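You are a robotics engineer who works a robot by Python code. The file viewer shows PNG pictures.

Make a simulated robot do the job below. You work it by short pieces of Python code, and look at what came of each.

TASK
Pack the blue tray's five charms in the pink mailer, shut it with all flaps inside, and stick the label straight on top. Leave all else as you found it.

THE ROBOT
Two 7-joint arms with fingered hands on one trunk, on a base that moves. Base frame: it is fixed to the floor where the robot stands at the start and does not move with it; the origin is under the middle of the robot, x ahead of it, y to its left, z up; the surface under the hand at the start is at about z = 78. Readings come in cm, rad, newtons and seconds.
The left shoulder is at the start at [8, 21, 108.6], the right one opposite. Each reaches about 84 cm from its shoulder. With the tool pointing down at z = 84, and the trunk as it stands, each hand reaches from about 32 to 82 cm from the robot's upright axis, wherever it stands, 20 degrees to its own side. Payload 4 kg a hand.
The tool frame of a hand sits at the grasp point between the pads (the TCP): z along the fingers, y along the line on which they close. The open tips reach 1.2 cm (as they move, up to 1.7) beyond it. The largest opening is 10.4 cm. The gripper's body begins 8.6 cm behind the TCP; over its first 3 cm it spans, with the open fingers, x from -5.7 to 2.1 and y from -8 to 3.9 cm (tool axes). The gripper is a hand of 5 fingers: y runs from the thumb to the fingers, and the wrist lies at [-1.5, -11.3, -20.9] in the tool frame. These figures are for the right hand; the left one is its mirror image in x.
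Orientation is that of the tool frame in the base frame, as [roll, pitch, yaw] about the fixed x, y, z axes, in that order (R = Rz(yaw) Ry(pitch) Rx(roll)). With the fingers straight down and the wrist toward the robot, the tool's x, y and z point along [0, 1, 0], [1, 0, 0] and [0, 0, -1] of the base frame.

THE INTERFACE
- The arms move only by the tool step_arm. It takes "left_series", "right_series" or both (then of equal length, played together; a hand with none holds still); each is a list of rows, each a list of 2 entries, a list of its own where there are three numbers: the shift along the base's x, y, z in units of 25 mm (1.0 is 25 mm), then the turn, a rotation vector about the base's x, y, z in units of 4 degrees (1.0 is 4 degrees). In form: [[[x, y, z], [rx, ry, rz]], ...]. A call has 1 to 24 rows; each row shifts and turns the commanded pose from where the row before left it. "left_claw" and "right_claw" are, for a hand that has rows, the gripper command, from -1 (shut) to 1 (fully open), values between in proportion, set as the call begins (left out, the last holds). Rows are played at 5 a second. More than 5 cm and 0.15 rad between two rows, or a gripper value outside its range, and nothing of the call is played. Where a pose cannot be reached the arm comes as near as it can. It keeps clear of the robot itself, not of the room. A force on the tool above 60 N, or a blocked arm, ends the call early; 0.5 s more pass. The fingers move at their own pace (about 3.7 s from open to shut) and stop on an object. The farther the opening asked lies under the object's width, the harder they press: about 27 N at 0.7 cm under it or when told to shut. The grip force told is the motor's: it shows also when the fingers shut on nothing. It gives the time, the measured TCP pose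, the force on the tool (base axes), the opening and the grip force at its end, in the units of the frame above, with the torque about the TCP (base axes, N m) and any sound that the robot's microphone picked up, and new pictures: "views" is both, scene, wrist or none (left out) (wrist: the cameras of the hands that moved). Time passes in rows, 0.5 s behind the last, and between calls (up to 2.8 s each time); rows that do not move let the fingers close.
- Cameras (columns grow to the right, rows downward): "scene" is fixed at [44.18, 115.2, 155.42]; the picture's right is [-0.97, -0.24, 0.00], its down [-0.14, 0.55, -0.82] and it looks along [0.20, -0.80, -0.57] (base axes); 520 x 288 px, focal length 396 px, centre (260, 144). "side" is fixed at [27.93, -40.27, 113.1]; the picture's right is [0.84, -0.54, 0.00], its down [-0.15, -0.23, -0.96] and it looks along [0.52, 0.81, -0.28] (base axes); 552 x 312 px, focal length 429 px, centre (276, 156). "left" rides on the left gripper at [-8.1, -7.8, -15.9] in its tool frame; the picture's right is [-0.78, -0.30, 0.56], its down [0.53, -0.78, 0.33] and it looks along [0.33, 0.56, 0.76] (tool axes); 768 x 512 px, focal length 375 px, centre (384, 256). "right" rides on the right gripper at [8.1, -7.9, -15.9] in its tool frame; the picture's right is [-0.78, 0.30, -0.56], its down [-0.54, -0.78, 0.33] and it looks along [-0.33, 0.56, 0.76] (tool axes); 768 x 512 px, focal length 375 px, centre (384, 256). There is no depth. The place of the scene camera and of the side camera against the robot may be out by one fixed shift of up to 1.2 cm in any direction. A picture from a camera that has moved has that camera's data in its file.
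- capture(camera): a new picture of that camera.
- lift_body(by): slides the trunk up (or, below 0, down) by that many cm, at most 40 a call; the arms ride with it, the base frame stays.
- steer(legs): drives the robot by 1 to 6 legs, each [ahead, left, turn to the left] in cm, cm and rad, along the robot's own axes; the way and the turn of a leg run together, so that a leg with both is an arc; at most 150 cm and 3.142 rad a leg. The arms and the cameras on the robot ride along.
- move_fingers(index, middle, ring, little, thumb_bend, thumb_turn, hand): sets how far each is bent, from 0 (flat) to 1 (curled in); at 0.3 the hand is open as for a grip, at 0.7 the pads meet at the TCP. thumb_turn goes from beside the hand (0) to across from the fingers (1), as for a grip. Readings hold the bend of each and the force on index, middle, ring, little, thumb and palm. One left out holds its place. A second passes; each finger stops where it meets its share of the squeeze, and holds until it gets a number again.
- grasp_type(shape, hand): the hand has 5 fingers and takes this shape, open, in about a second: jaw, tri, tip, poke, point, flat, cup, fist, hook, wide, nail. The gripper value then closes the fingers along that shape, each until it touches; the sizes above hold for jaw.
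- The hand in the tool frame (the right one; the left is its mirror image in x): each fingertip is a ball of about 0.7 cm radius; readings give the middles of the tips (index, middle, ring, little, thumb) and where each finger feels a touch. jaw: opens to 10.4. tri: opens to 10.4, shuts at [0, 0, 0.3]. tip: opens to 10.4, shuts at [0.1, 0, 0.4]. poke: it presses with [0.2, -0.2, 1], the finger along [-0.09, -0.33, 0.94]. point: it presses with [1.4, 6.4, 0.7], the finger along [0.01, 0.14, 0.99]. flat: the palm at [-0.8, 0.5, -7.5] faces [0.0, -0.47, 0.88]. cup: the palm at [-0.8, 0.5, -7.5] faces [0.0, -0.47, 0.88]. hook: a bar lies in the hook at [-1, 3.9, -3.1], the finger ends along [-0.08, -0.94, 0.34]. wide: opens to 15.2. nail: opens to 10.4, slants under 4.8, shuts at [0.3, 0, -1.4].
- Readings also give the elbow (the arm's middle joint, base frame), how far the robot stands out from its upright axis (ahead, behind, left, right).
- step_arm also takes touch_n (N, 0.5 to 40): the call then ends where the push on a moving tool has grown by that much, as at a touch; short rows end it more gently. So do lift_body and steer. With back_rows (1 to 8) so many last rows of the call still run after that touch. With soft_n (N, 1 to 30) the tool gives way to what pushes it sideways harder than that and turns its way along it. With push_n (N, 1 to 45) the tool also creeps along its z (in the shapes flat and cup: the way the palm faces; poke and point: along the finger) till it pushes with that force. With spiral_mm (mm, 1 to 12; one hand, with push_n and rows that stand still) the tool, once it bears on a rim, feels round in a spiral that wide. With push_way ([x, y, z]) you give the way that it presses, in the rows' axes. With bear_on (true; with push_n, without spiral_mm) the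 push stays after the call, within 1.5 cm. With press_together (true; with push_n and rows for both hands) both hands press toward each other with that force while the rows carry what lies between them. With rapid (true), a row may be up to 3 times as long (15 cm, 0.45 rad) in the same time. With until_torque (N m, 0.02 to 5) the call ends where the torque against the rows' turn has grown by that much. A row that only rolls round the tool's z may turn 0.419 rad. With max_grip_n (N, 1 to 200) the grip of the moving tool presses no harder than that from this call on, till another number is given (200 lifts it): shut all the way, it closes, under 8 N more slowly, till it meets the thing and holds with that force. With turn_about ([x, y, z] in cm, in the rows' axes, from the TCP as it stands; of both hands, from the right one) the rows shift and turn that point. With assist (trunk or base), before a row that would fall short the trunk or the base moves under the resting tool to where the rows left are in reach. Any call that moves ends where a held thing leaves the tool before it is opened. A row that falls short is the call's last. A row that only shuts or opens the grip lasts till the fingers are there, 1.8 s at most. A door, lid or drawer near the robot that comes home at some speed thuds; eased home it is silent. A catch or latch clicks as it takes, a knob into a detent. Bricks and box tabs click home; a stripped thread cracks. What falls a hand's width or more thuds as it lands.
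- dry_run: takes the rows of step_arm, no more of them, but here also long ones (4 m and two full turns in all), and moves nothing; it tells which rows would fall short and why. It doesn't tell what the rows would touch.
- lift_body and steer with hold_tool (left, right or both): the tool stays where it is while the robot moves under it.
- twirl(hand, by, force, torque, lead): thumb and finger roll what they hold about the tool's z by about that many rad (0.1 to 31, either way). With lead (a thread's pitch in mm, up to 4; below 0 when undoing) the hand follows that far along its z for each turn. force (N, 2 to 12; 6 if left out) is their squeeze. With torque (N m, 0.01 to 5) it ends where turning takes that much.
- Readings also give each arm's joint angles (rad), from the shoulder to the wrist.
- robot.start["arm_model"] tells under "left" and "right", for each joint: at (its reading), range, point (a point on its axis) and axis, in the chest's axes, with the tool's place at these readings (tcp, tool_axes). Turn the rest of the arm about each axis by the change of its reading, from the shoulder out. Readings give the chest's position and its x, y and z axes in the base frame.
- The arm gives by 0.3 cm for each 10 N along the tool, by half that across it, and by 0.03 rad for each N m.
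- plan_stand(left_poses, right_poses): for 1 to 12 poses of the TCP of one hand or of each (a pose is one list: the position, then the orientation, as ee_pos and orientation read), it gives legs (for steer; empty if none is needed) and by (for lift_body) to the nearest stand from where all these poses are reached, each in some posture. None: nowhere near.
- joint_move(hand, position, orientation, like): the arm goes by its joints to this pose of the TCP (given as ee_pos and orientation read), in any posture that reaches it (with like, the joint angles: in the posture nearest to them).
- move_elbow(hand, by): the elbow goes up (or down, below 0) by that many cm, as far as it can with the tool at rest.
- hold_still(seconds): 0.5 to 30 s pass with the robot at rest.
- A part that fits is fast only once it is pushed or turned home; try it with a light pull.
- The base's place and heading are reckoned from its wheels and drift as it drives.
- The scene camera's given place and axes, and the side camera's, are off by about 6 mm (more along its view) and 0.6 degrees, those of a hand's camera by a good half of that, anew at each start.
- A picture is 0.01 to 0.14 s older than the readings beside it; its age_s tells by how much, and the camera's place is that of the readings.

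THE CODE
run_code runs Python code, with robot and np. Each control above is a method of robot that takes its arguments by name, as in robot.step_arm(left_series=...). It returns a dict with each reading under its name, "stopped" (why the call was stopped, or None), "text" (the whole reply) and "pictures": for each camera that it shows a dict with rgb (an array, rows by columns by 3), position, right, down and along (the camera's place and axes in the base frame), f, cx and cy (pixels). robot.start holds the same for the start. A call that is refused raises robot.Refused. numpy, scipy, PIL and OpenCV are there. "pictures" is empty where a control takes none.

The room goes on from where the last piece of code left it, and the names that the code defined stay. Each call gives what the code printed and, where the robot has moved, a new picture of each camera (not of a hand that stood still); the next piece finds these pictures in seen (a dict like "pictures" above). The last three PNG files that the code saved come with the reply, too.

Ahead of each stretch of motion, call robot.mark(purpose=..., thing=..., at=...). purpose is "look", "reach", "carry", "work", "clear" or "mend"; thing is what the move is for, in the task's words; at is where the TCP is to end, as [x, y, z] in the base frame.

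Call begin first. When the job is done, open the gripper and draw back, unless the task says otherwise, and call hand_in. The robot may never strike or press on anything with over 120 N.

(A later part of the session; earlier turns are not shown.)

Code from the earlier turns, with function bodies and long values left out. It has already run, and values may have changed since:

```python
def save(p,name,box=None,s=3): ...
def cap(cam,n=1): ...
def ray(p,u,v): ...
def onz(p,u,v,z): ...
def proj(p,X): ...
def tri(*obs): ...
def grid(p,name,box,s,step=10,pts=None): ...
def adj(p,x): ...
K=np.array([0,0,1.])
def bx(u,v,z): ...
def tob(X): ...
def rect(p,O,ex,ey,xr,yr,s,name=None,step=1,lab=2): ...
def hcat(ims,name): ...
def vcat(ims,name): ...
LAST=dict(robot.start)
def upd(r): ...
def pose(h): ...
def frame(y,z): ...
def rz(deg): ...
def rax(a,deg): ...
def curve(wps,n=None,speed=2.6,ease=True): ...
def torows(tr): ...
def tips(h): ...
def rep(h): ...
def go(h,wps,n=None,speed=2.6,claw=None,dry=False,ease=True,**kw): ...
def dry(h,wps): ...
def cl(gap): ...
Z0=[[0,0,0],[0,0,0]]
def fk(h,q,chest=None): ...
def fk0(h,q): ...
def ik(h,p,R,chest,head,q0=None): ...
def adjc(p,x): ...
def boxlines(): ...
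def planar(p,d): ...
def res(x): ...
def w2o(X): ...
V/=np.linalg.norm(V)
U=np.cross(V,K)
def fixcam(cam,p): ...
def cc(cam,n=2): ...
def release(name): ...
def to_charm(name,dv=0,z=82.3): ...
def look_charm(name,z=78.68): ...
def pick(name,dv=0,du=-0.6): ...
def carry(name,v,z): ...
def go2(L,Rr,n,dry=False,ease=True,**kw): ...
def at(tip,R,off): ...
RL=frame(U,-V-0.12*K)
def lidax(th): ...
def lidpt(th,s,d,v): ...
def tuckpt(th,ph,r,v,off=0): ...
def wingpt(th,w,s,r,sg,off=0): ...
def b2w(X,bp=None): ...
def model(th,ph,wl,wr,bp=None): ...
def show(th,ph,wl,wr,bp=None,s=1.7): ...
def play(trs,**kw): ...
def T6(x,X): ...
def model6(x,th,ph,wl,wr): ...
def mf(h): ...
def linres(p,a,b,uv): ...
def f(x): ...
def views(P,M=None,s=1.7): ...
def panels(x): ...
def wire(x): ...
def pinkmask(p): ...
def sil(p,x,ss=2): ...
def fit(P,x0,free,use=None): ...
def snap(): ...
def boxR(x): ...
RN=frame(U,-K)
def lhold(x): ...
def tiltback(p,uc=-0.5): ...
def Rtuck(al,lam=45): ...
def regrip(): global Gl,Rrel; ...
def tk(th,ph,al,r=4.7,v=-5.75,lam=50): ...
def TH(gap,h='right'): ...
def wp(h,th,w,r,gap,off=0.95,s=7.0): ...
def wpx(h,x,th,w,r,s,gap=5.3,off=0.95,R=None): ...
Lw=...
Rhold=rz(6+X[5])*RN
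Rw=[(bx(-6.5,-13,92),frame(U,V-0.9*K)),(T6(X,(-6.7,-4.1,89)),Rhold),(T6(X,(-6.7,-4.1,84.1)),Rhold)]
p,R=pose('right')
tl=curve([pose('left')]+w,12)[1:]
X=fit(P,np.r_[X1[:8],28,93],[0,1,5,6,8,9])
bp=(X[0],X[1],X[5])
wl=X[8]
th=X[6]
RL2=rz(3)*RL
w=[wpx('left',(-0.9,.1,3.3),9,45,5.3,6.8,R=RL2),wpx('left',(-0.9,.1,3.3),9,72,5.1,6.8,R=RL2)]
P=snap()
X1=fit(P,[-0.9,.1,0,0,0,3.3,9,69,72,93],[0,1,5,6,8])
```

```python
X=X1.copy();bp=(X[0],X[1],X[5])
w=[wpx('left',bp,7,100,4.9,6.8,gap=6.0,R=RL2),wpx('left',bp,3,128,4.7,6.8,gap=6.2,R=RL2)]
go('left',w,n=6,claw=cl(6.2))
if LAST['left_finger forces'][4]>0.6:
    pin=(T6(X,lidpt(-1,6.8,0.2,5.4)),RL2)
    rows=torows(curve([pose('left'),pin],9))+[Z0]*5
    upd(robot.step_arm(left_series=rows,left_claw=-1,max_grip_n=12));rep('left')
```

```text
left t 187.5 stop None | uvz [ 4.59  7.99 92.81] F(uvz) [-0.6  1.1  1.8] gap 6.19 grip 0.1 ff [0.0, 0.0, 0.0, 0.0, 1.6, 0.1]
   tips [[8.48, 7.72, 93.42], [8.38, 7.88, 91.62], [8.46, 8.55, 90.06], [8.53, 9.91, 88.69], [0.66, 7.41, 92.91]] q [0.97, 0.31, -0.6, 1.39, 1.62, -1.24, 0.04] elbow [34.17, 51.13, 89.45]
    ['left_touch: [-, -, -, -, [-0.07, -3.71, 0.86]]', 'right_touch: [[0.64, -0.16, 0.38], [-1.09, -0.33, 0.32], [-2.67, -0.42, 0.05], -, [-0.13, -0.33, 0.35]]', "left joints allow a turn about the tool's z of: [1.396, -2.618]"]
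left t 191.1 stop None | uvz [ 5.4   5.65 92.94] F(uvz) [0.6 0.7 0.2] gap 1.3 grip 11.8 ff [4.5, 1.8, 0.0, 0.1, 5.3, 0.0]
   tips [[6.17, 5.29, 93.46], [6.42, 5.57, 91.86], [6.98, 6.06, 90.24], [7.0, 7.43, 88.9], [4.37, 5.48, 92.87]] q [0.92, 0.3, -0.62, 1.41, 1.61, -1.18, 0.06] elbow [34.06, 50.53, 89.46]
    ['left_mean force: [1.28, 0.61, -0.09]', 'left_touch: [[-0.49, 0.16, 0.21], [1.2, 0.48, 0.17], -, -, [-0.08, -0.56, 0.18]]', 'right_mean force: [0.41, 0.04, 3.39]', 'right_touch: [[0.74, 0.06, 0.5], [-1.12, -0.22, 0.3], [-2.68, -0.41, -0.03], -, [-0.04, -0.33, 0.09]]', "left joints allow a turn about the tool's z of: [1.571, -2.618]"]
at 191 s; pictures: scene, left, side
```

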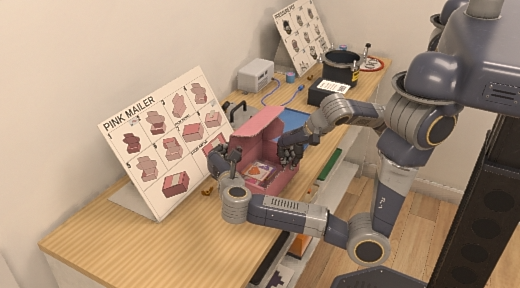

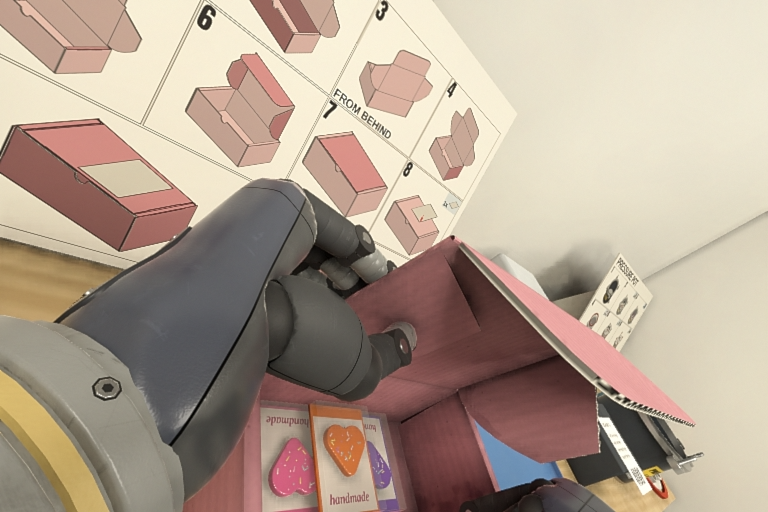

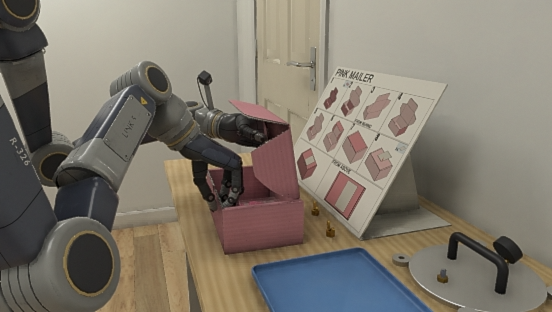

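```python
def lpush(th,psi,s,d,v,gap=6.0,x=None):
    x=X if x is None else x
    a,n=lidax(th);o=-(n[0]*U+n[2]*K);p=np.radians(psi)
    R=rz(x[5])*frame(np.cos(p)*o-np.sin(p)*V,-np.sin(p)*o-np.cos(p)*V)
    return at(T6(x,lidpt(th,s,d,v)),R,np.array([-0.6,gap/2+0.7,0.33]))
def Rp(pitch,yaw=0): return rz(yaw+X[5])*frame(np.cos(np.radians(pitch))*U+np.sin(np.radians(pitch))*K,np.sin(np.radians(pitch))*U-np.cos(np.radians(pitch))*K)
Lw=[lpush(6,33,9.8,-1.3,6.7)]
p,R=pose('right')
Rw=[(p+4.5*K,R),(bx(-14,-3,92),Rp(35,10))]
dry('left',Lw+[lpush(30,35,9.5,-0.85,6.7),lpush(52,40,9.2,-0.85,7.3),lpush(90,55,9.2,-0.85,7.3)])
dry('right',Rw+[(bx(-7,-2,89.5),Rp(45,10))])
robot.mark(purpose='clear',thing='pink mailer',at=Rw[-1][0].tolist())
tl=curve([pose('left')]+Lw,15)[1:];tr=[(p,R)]*3+curve([(p,R)]+Rw,12)[1:]
play({'left':tl,'right':tr},left_claw=cl(6.0),right_claw=cl(1.9))
P=snap();X1=fit(P,np.r_[X[:6],5,69,96,93],[0,1,5,6,7,8,9]);views(P,wire(X1))
```

```text
every row is in reach
left fingertips at the last pose, as now bent (base frame): [[63.2, 35.3, 85.3], [64.9, 34.7, 85.6], [66.3, 34.0, 86.1], [67.9, 34.3, 87.1], [64.2, 36.7, 84.5]]
every row is in reach
right fingertips at the last pose, as now bent (base frame): [[58.1, 25.5, 89.3], [57.7, 23.8, 89.4], [57.3, 22.2, 89.4], [56.4, 20.8, 90.4], [56.9, 25.0, 88.6]]
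left t 195.1 stop None | uvz [ 2.7   9.23 95.1 ] F(uvz) [ 0.   0.  -0.2] gap 6.11 grip 0.0 ff [0.0, 0.0, 0.0, 0.1, 0.0, 0.1]
   tips [[5.57, 6.94, 95.96], [5.78, 7.04, 94.35], [6.16, 7.4, 92.67], [7.31, 8.23, 91.35], [-0.66, 10.93, 94.79]] q [0.71, 0.76, -0.59, 0.76, 1.95, -1.77, -0.23] elbow [46.37, 55.03, 96.17]
    ["left joints allow a turn about the tool's z of: [0.524, -1.92]", "right joints allow a turn about the tool's z of: [0.698, -5.411]"]
right t 195.1 stop None | uvz [-14.07  -2.93  91.77] F(uvz) [-0.1  0.1 -0.1] gap 1.84 grip 0.0 ff [0.1, 0.0, 0.2, 0.0, 0.0, 0.0]
   tips [[-12.57, -1.99, 92.36], [-12.29, -3.67, 92.4], [-12.04, -5.31, 92.8], [-12.36, -7.04, 93.95], [-15.34, -3.15, 90.56]] q [0.05, -0.27, -1.23, 2.05, -1.21, -1.08, 0.91] elbow [9.88, 5.71, 90.02]
    ["left joints allow a turn about the tool's z of: [0.524, -1.92]", "right joints allow a turn about the tool's z of: [0.698, -5.411]"]
u,v,z,roll,pitch,yaw,lid,tuck,wl,wr [-0.6, -0.4, 0.0, 0.0, 0.0, -1.3, 7.2, 69.4, 94.0, 107.9]
at 195 s; pictures: scene, right, left, side, a.png, b.png, c.png
```

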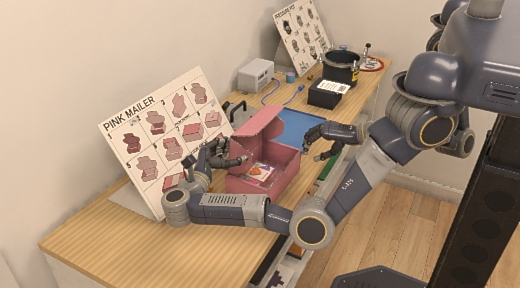

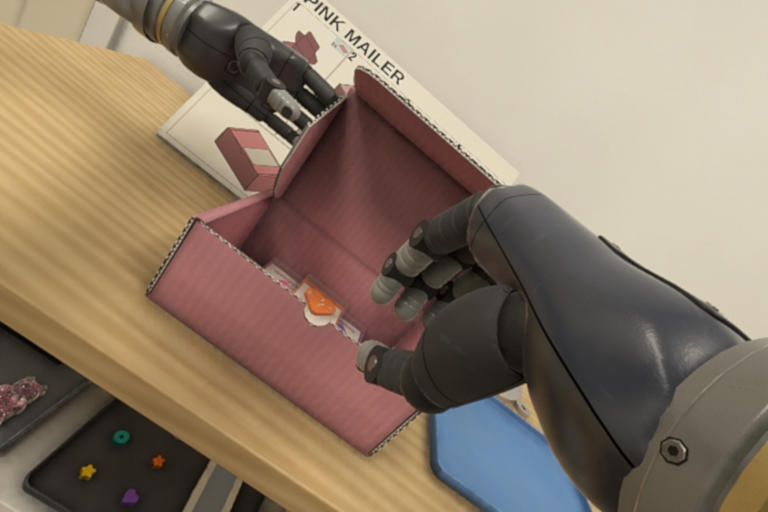

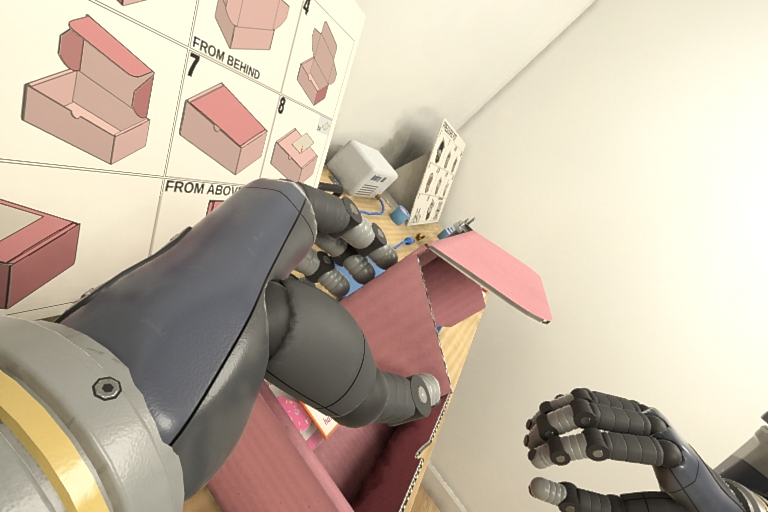

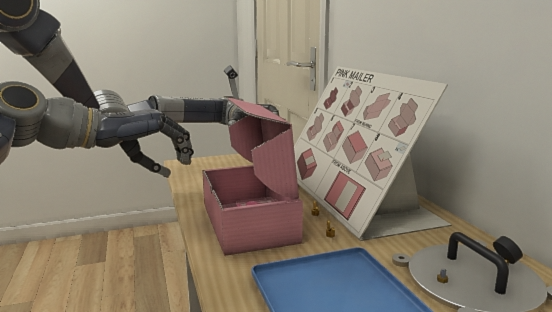

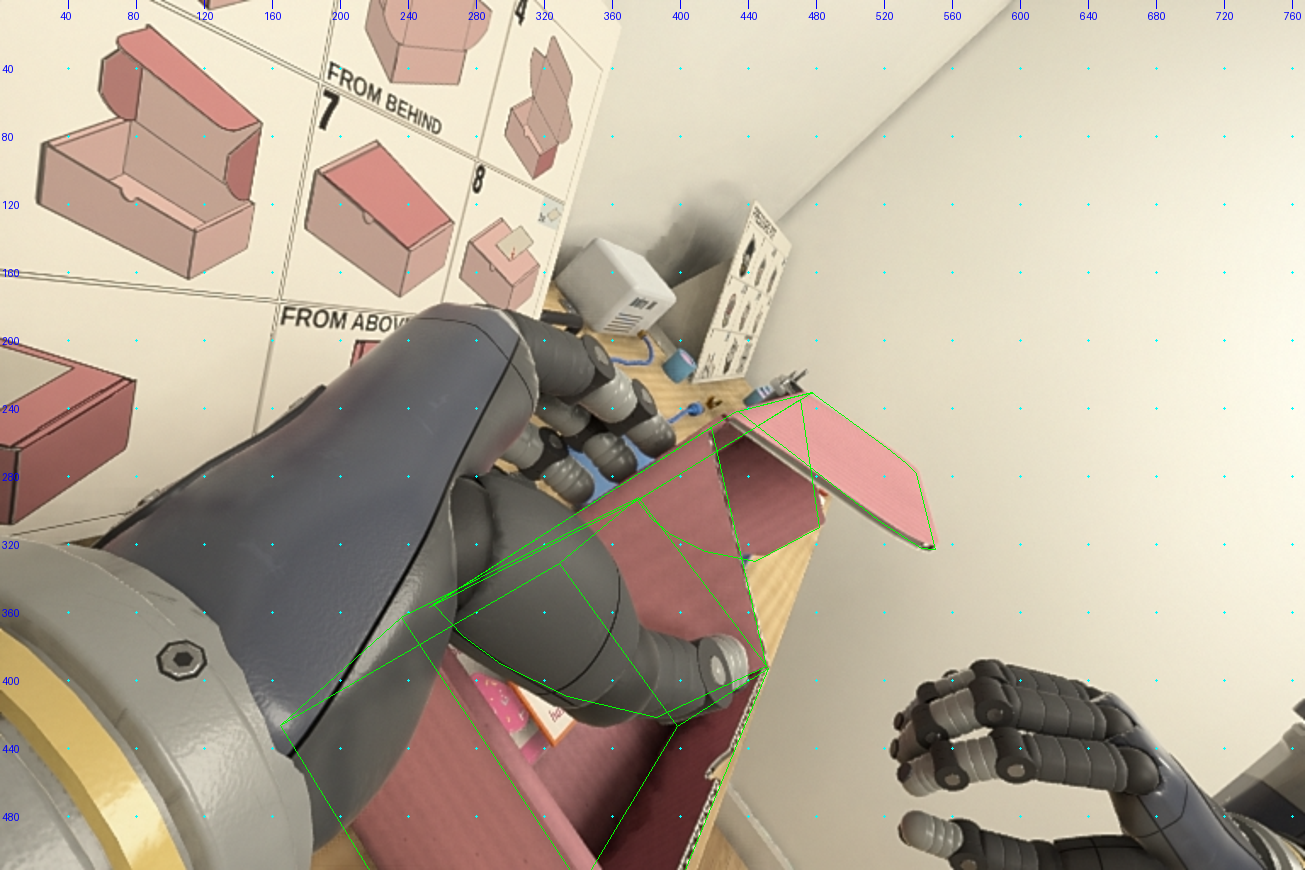

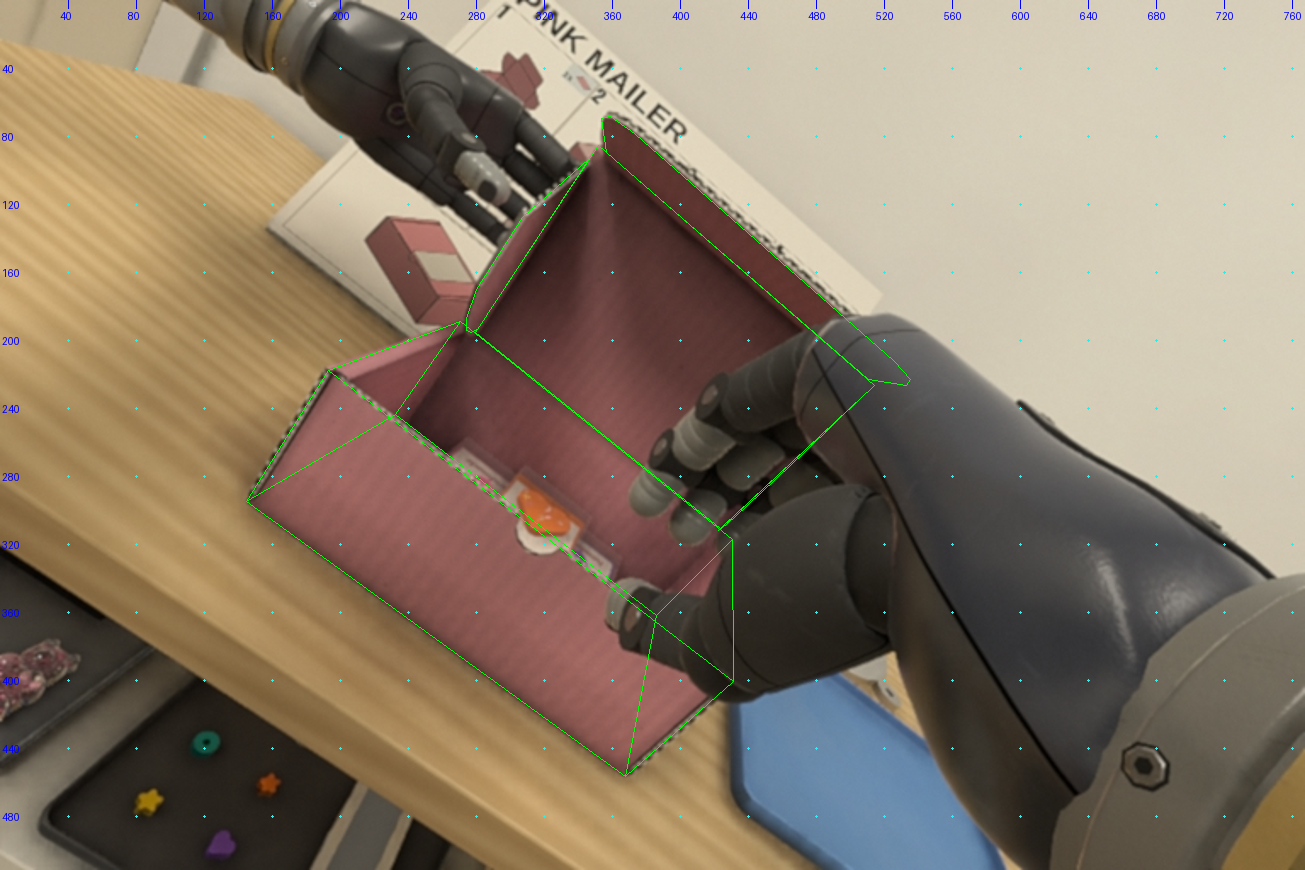

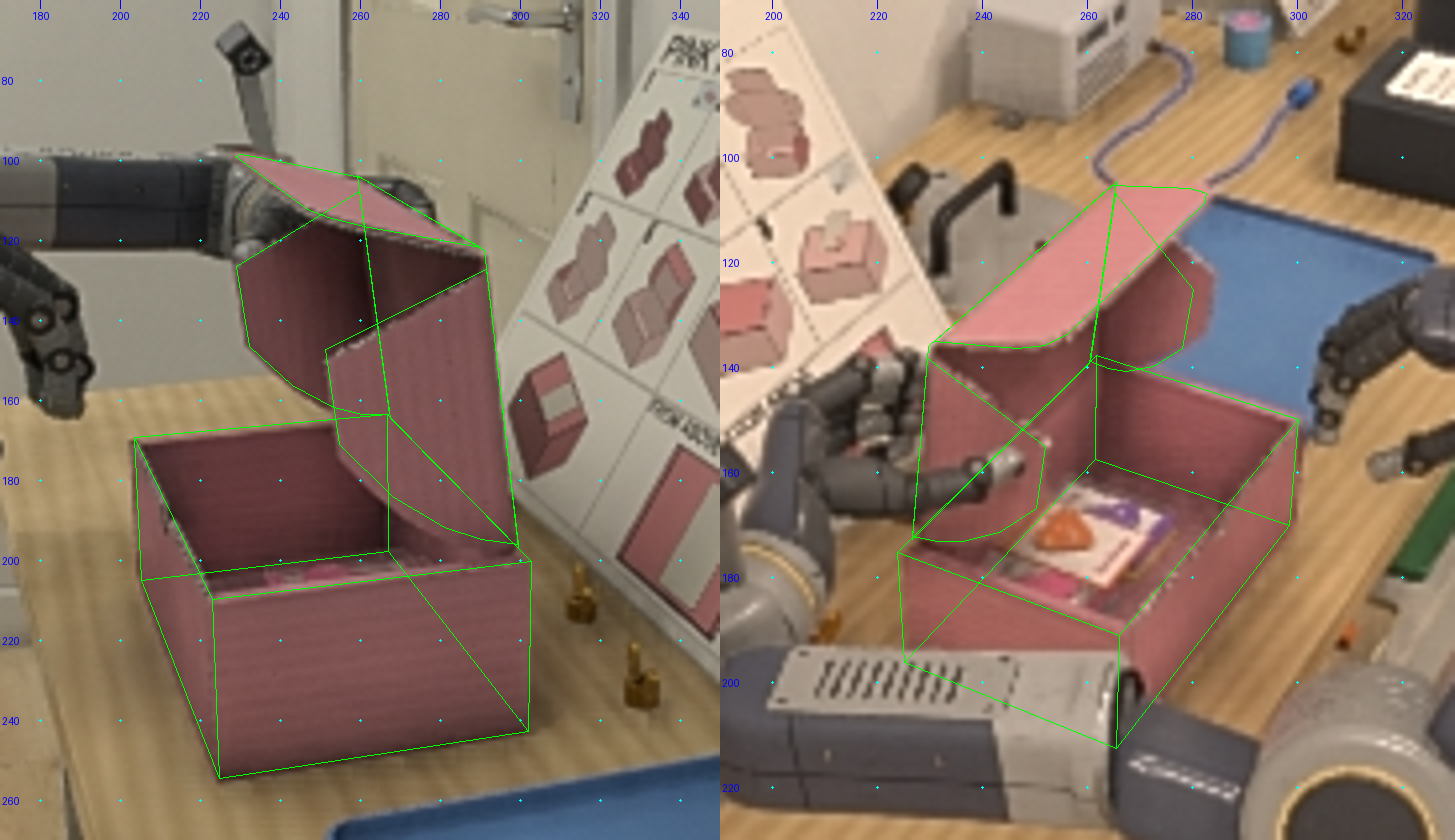

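```python
X=X1.copy();X[9]=93
robot.mark(purpose='work',thing="mailer's lid",at=lpush(90,55,9,-0.85,7.6)[0].tolist())
w=[lpush(14,34,9.7,-0.9,7.4),lpush(24,36,9.4,-0.85,7.4),lpush(34,38,9.15,-0.85,7.4)]
go('left',w,n=8)
P=snap();X1=fit(P,np.r_[X[:6],33,69,94,93],[0,1,4,5,6]);views(P,wire(X1))
```

```text
left t 197.1 stop None | uvz [-8.000e-02  9.420e+00  9.219e+01] F(uvz) [0.6 0.8 1. ] gap 6.09 grip 0.1 ff [1.0, 0.0, 0.0, 0.0, 0.0, 0.0]
   tips [[1.8, 6.74, 94.02], [2.66, 6.79, 92.82], [3.83, 7.08, 91.54], [5.57, 7.72, 90.97], [-2.64, 11.6, 90.46]] q [0.69, 0.8, -0.62, 0.7, 1.94, -1.9, -0.77] elbow [47.32, 54.97, 96.4]
    ['left_touch: [[-0.76, 3.3, 0.83], -, -, -, -]', "left joints allow a turn about the tool's z of: [0.175, -2.793]"]
u,v,z,roll,pitch,yaw,lid,tuck,wl,wr [-2.9, -0.8, 0.0, 0.0, -0.3, 8.0, 11.5, 69.0, 94.0, 93.0]
at 197 s; pictures: scene, left, side, a.png, b.png, c.png
```

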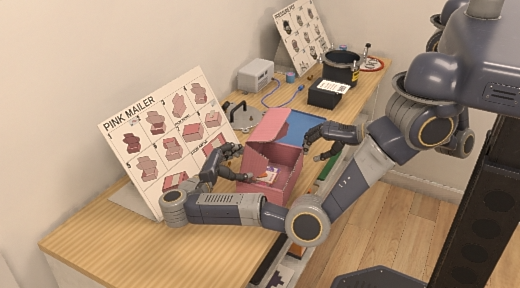

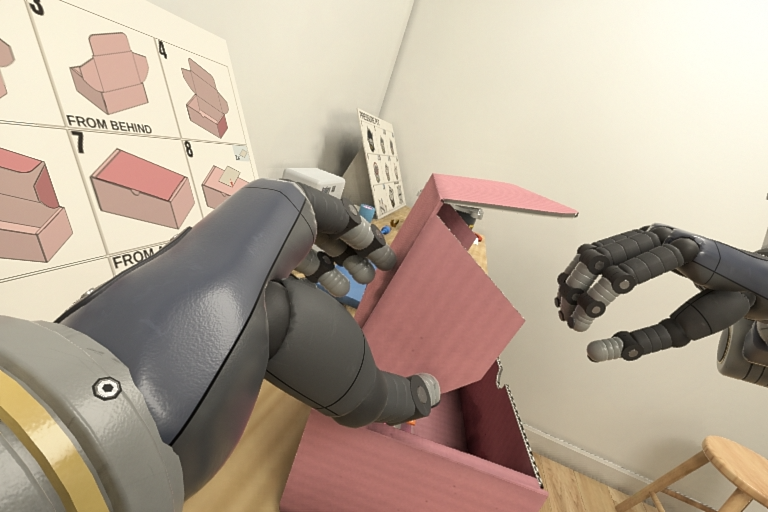

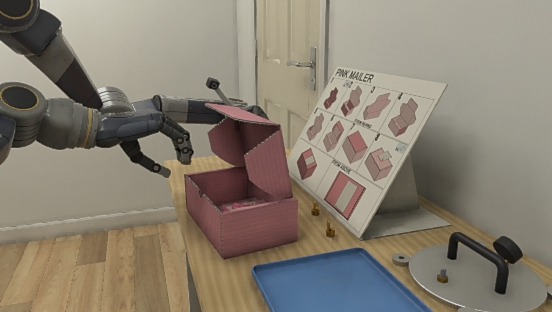

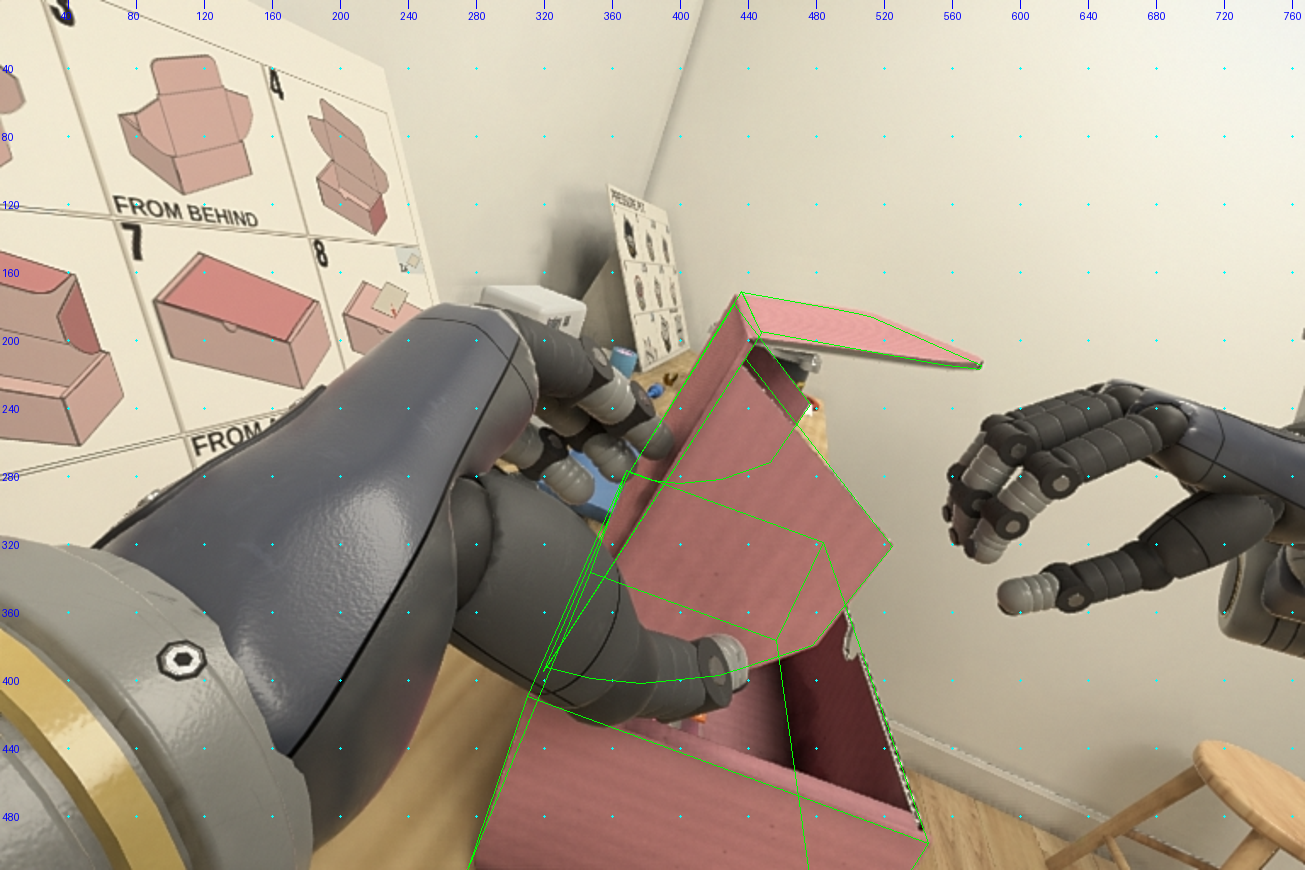

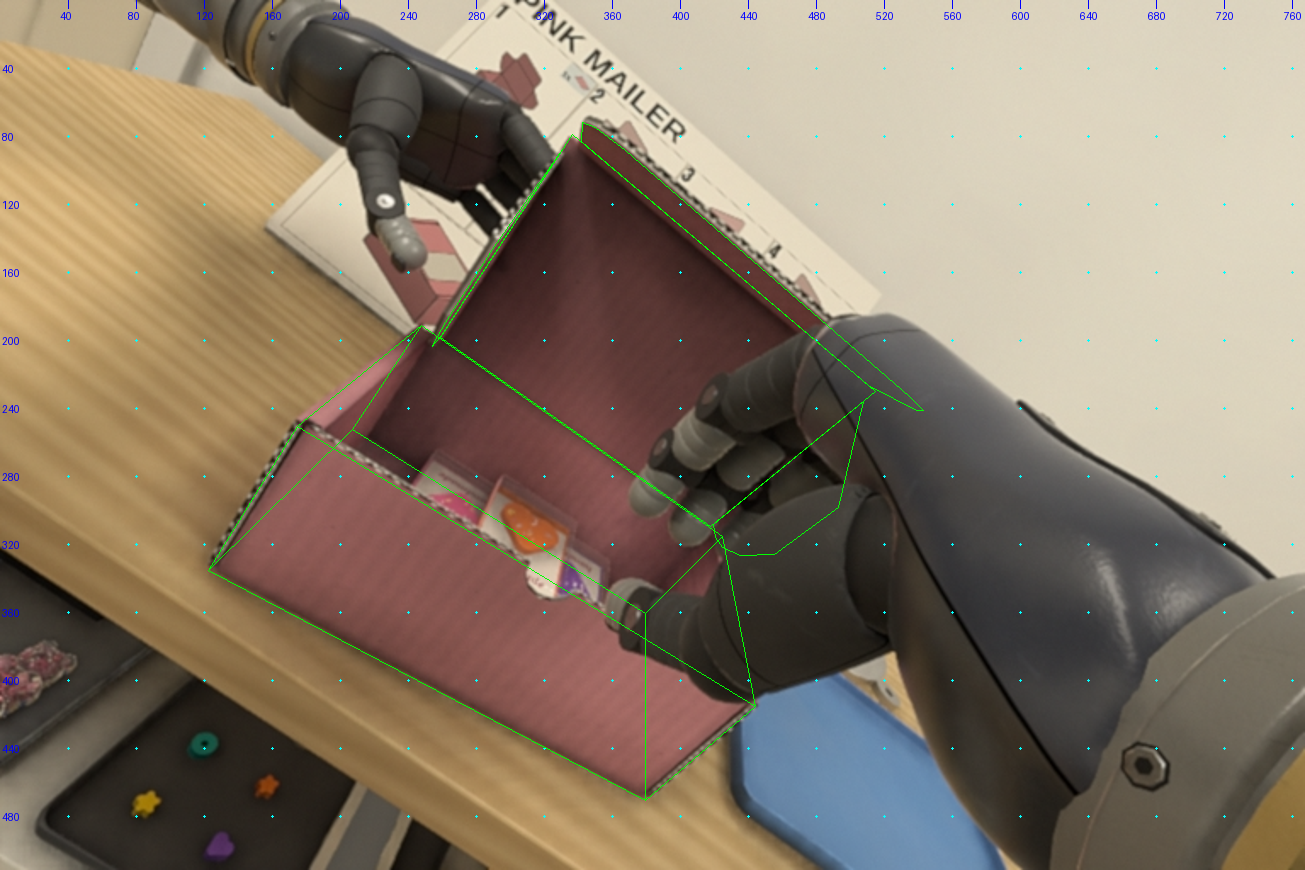

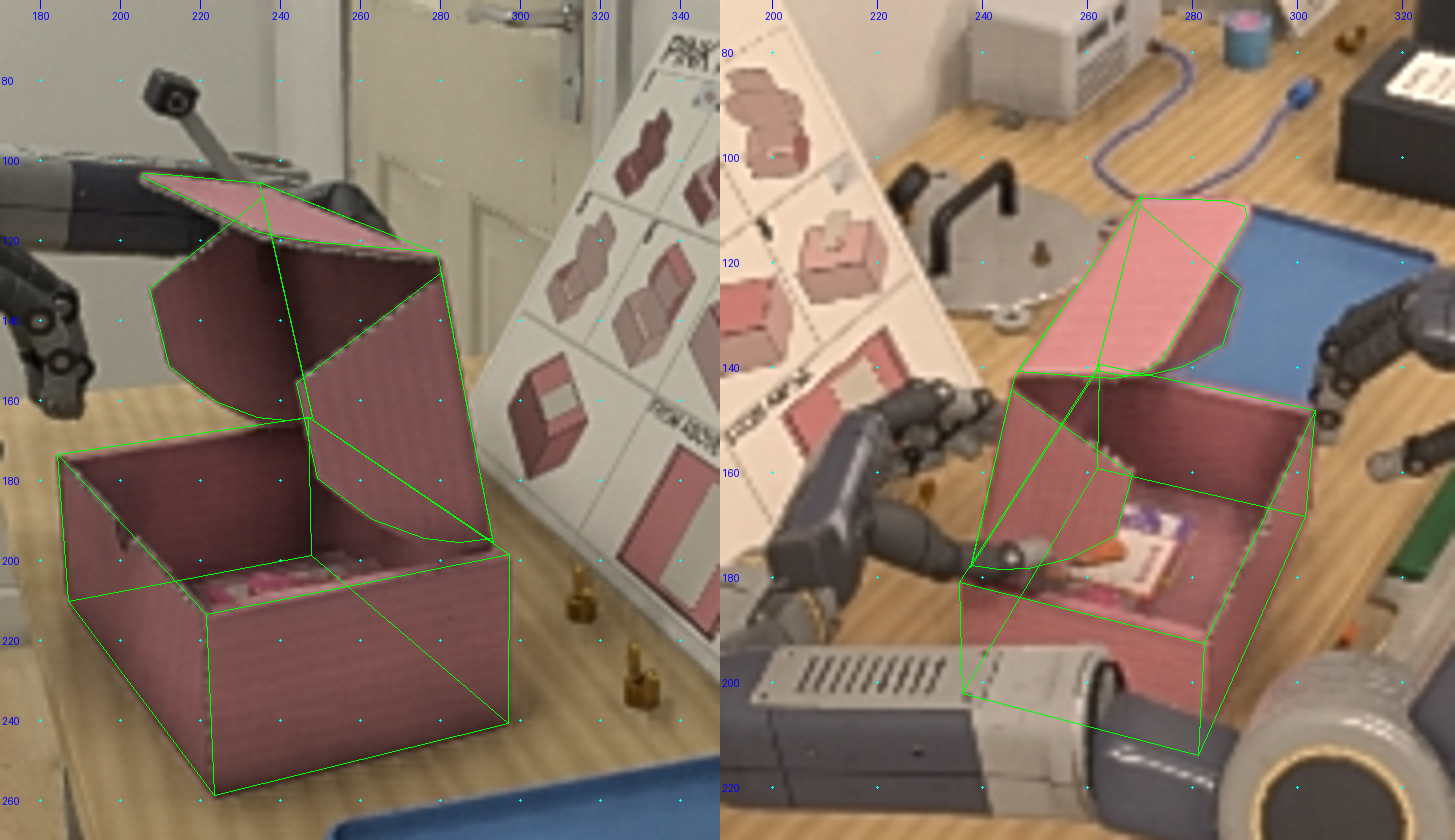

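```python
Xs=X1.copy();Xs[2:5]=0;Xt=np.array([-0.6,-0.6,0,0,0,0.5,0,0,0,0])
IS=np.array([0.6,1.1,0.38])
def Rp(pitch,yaw=0): return rz(yaw)*frame(np.cos(np.radians(pitch))*U+np.sin(np.radians(pitch))*K,np.sin(np.radians(pitch))*U-np.cos(np.radians(pitch))*K)
w1=[at(T6(Xs,(-10.3,6.0,86.5)),Rp(52,8),IS),at(T6(Xs,(-7.9,7.8,84.2)),Rp(58,7),IS)]
w2=[at(T6(Xt,(-7.45,7.8,84.2)),Rp(58,3),IS)]
dry('right',w1+w2)
robot.mark(purpose='mend',thing='pink mailer',at=w2[-1][0].tolist())
go('right',w1,n=10,claw=cl(0.8))
go('right',w2,n=7);rep('left')
P=snap();X1=fit(P,np.r_[Xt[:6],33,69,94,93],[0,1,4,5,6]);views(P,wire(X1))
```

```text
every row is in reach
right fingertips at the last pose, as now bent (base frame): [[58.9, 33.9, 84.7], [58.5, 32.3, 84.7], [57.9, 30.7, 85.0], [56.6, 29.4, 85.8], [56.9, 33.7, 81.8]]
right t 199.5 stop None | uvz [-12.7    5.24  83.52] F(uvz) [-0.1 -0.3  0.2] gap 0.82 grip 0.0 ff [0.1, 0.1, 0.1, 0.0, 0.1, 0.0]
   tips [[-11.83, 5.91, 84.22], [-11.61, 4.19, 84.23], [-11.7, 2.51, 84.58], [-12.58, 0.94, 85.47], [-13.17, 5.12, 82.34]] q [0.73, -0.29, -1.88, 1.25, -2.06, -1.13, 1.85] elbow [12.58, 10.75, 89.52]
    ['left_touch: [[-0.8, 3.25, 0.84], -, -, -, -]', "right joints allow a turn about the tool's z of: [0.349, -5.585]"]
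right t 201.3 stop None | uvz [-9.08  6.52 83.62] F(uvz) [-3.5  0.   0.2] gap 0.88 grip 0.0 ff [0.0, 3.8, 0.1, 0.1, 0.0, 0.0]
   tips [[-8.29, 7.23, 84.33], [-8.21, 5.48, 84.3], [-8.31, 3.71, 84.66], [-9.3, 2.2, 85.52], [-9.56, 6.45, 82.43]] q [1.02, -0.43, -1.97, 1.11, -2.23, -1.09, 1.93] elbow [12.96, 15.47, 90.87]
    ['left_touch: [[-0.62, 3.36, 0.71], [1.11, 3.33, 0.78], -, -, -]', 'right_touch: [-, [-1.07, 2.78, 0.15], -, -, -]', "right joints allow a turn about the tool's z of: [1.396, -0.873]"]
left t 201.3 stop None | uvz [-0.    9.27 92.27] F(uvz) [ 3.7 -0.2  1.3] gap 6.13 grip 0.0 ff [2.2, 0.9, 0.0, 0.0, 0.0, 0.1]
   tips [[1.89, 6.57, 94.31], [2.82, 6.57, 92.9], [3.92, 6.94, 91.61], [5.65, 7.58, 91.03], [-2.57, 11.44, 90.54]] q [0.69, 0.8, -0.62, 0.69, 1.94, -1.9, -0.77] elbow [47.27, 54.89, 96.29]
    ['left_touch: [[-0.62, 3.36, 0.71], [1.11, 3.33, 0.78], -, -, -]', 'right_touch: [-, [-1.07, 2.78, 0.15], -, -, -]', "right joints allow a turn about the tool's z of: [1.396, -0.873]"]
u,v,z,roll,pitch,yaw,lid,tuck,wl,wr [0.2, -0.5, 0.6, 0.0, -4.8, 3.7, 28.0, 69.0, 94.0, 93.0]
at 201 s; pictures: scene, right, side, a.png, b.png, c.png
```

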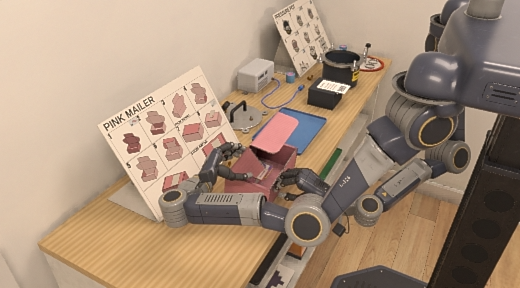

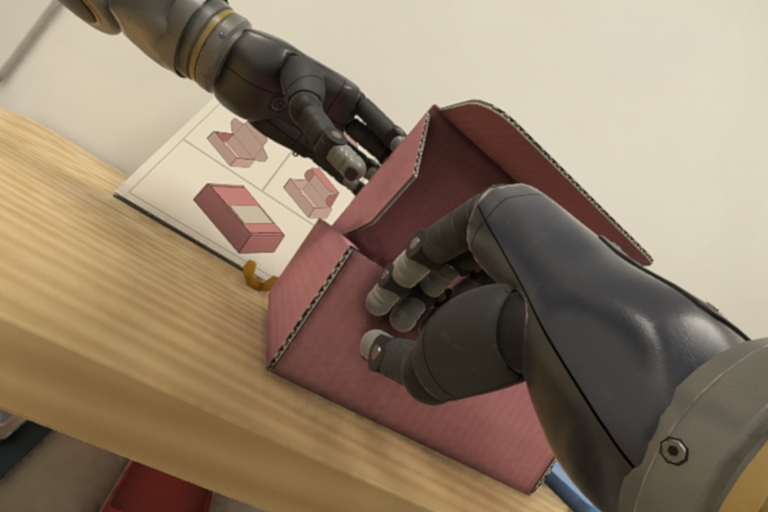

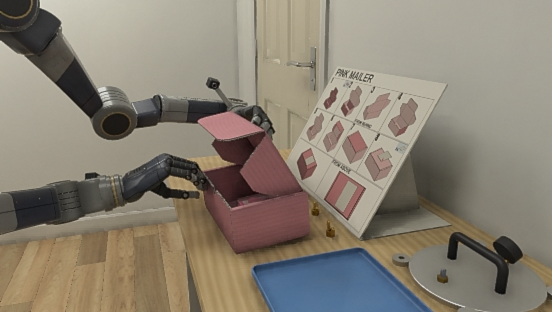

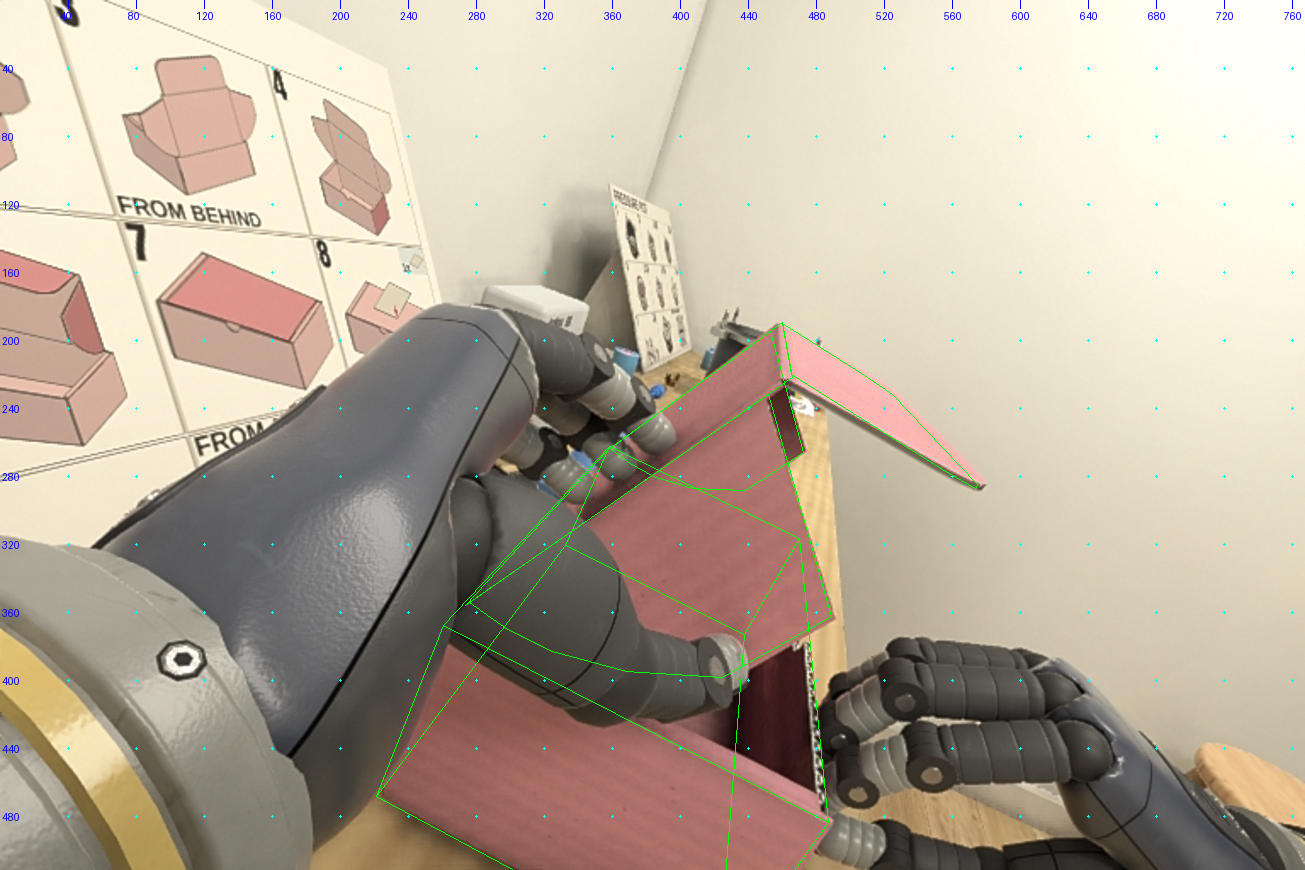

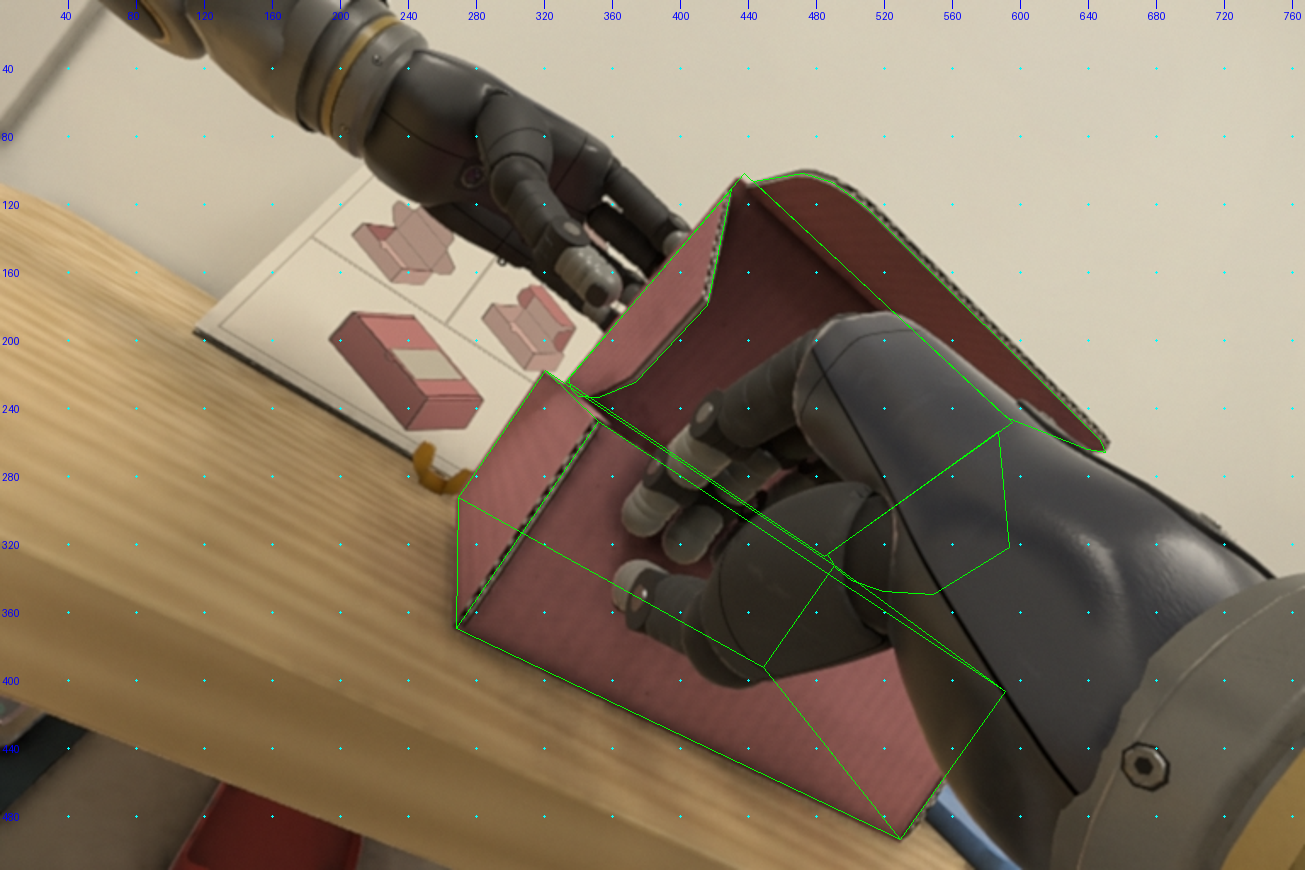

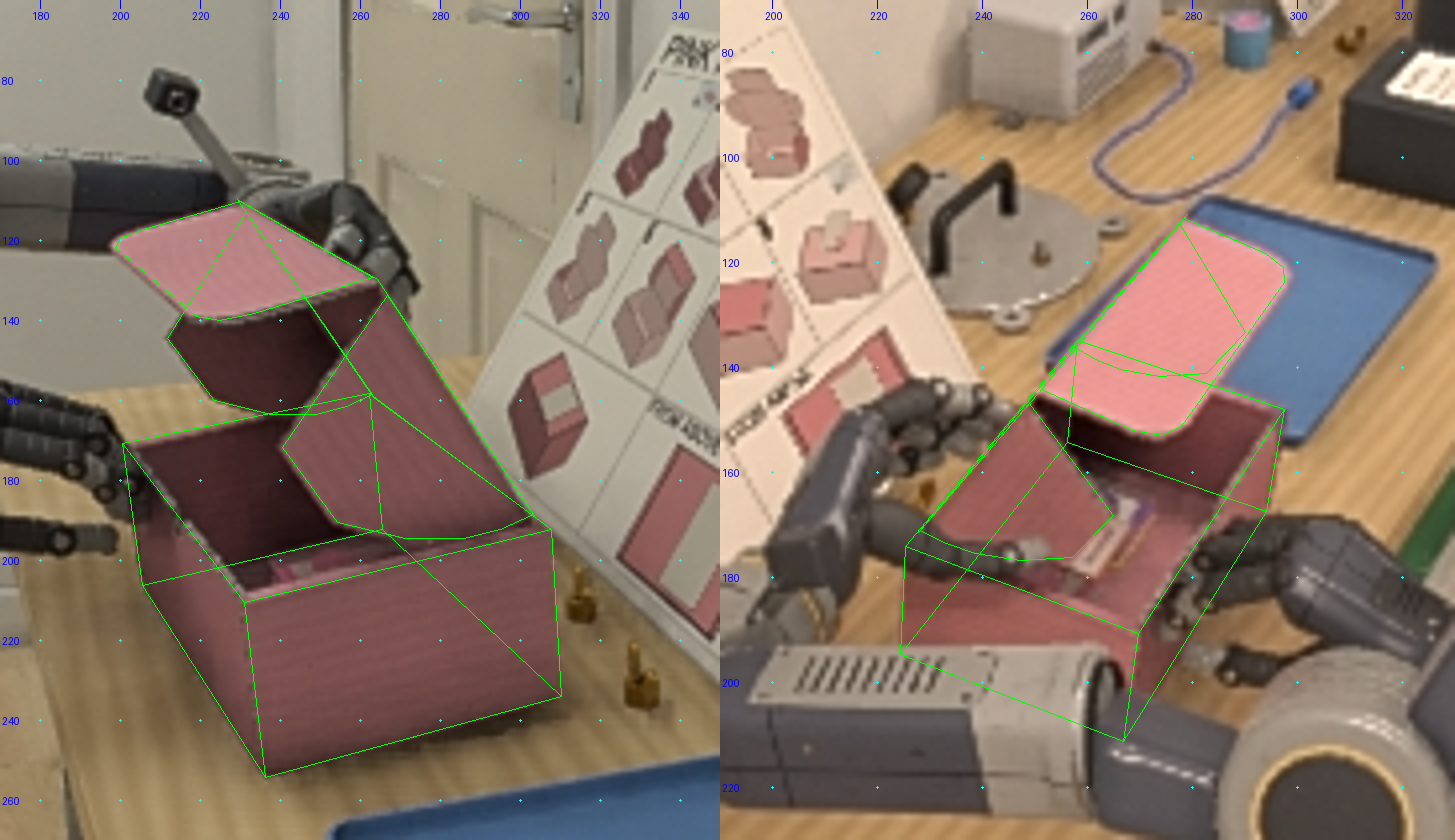

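```python
X=np.array([-0.15,-0.5,0,0,0,3.5,28,69,94,93.])
w=[lpush(37,42,7.7,-0.85,7.0),lpush(50,45,7.5,-0.85,7.1)]
go('left',w,n=7,dry=True)
go('left',w,n=7);rep('right')
P=snap();X1=fit(P,np.r_[X[:6],49,69,94,93],[0,1,4,5,6,7]);views(P,wire(X1))
```

```text
every row is in reach
left fingertips at the last pose, as now bent (base frame): [[67.0, 31.3, 91.6], [68.3, 31.0, 90.5], [69.7, 31.1, 89.6], [71.6, 31.4, 89.5], [65.2, 37.2, 87.2]]
left t 203.2 stop None | uvz [-0.45  9.71 89.42] F(uvz) [ 1.8 -0.7  1.9] gap 6.1 grip 0.0 ff [2.1, 1.0, 0.1, 0.0, 0.0, 0.1]
   tips [[0.8, 6.8, 91.67], [2.16, 6.97, 90.52], [3.51, 7.36, 89.7], [5.33, 8.02, 89.7], [-2.42, 12.08, 87.24]] q [0.73, 0.76, -0.62, 0.77, 1.83, -1.88, -1.04] elbow [46.45, 55.04, 95.7]
    ['left_touch: [[-0.6, 3.35, 0.81], [0.98, 3.5, 1.15], -, -, -]', 'right_touch: [-, [-0.75, 1.74, 0.94], -, -, -]', "left joints allow a turn about the tool's z of: [0.349, -3.316]"]
right t 203.2 stop None | uvz [-9.05  6.38 83.56] F(uvz) [-2.5 -0.6  0.7] gap 0.95 grip 0.1 ff [0.2, 2.5, 0.1, 0.1, 0.0, 0.0]
   tips [[-8.26, 7.1, 84.27], [-8.11, 5.32, 84.38], [-8.27, 3.57, 84.6], [-9.27, 2.07, 85.46], [-9.52, 6.32, 82.37]] q [1.03, -0.43, -1.97, 1.11, -2.23, -1.08, 1.93] elbow [12.96, 15.47, 90.87]
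    ['left_touch: [[-0.6, 3.35, 0.81], [0.98, 3.5, 1.15], -, -, -]', 'right_touch: [-, [-0.75, 1.74, 0.94], -, -, -]', "left joints allow a turn about the tool's z of: [0.349, -3.316]"]
u,v,z,roll,pitch,yaw,lid,tuck,wl,wr [0.2, -0.3, 0.1, 0.0, -1.0, 4.9, 48.3, 64.8, 94.0, 93.0]
at 203 s; pictures: scene, left, side, a.png, b.png, c.png
```

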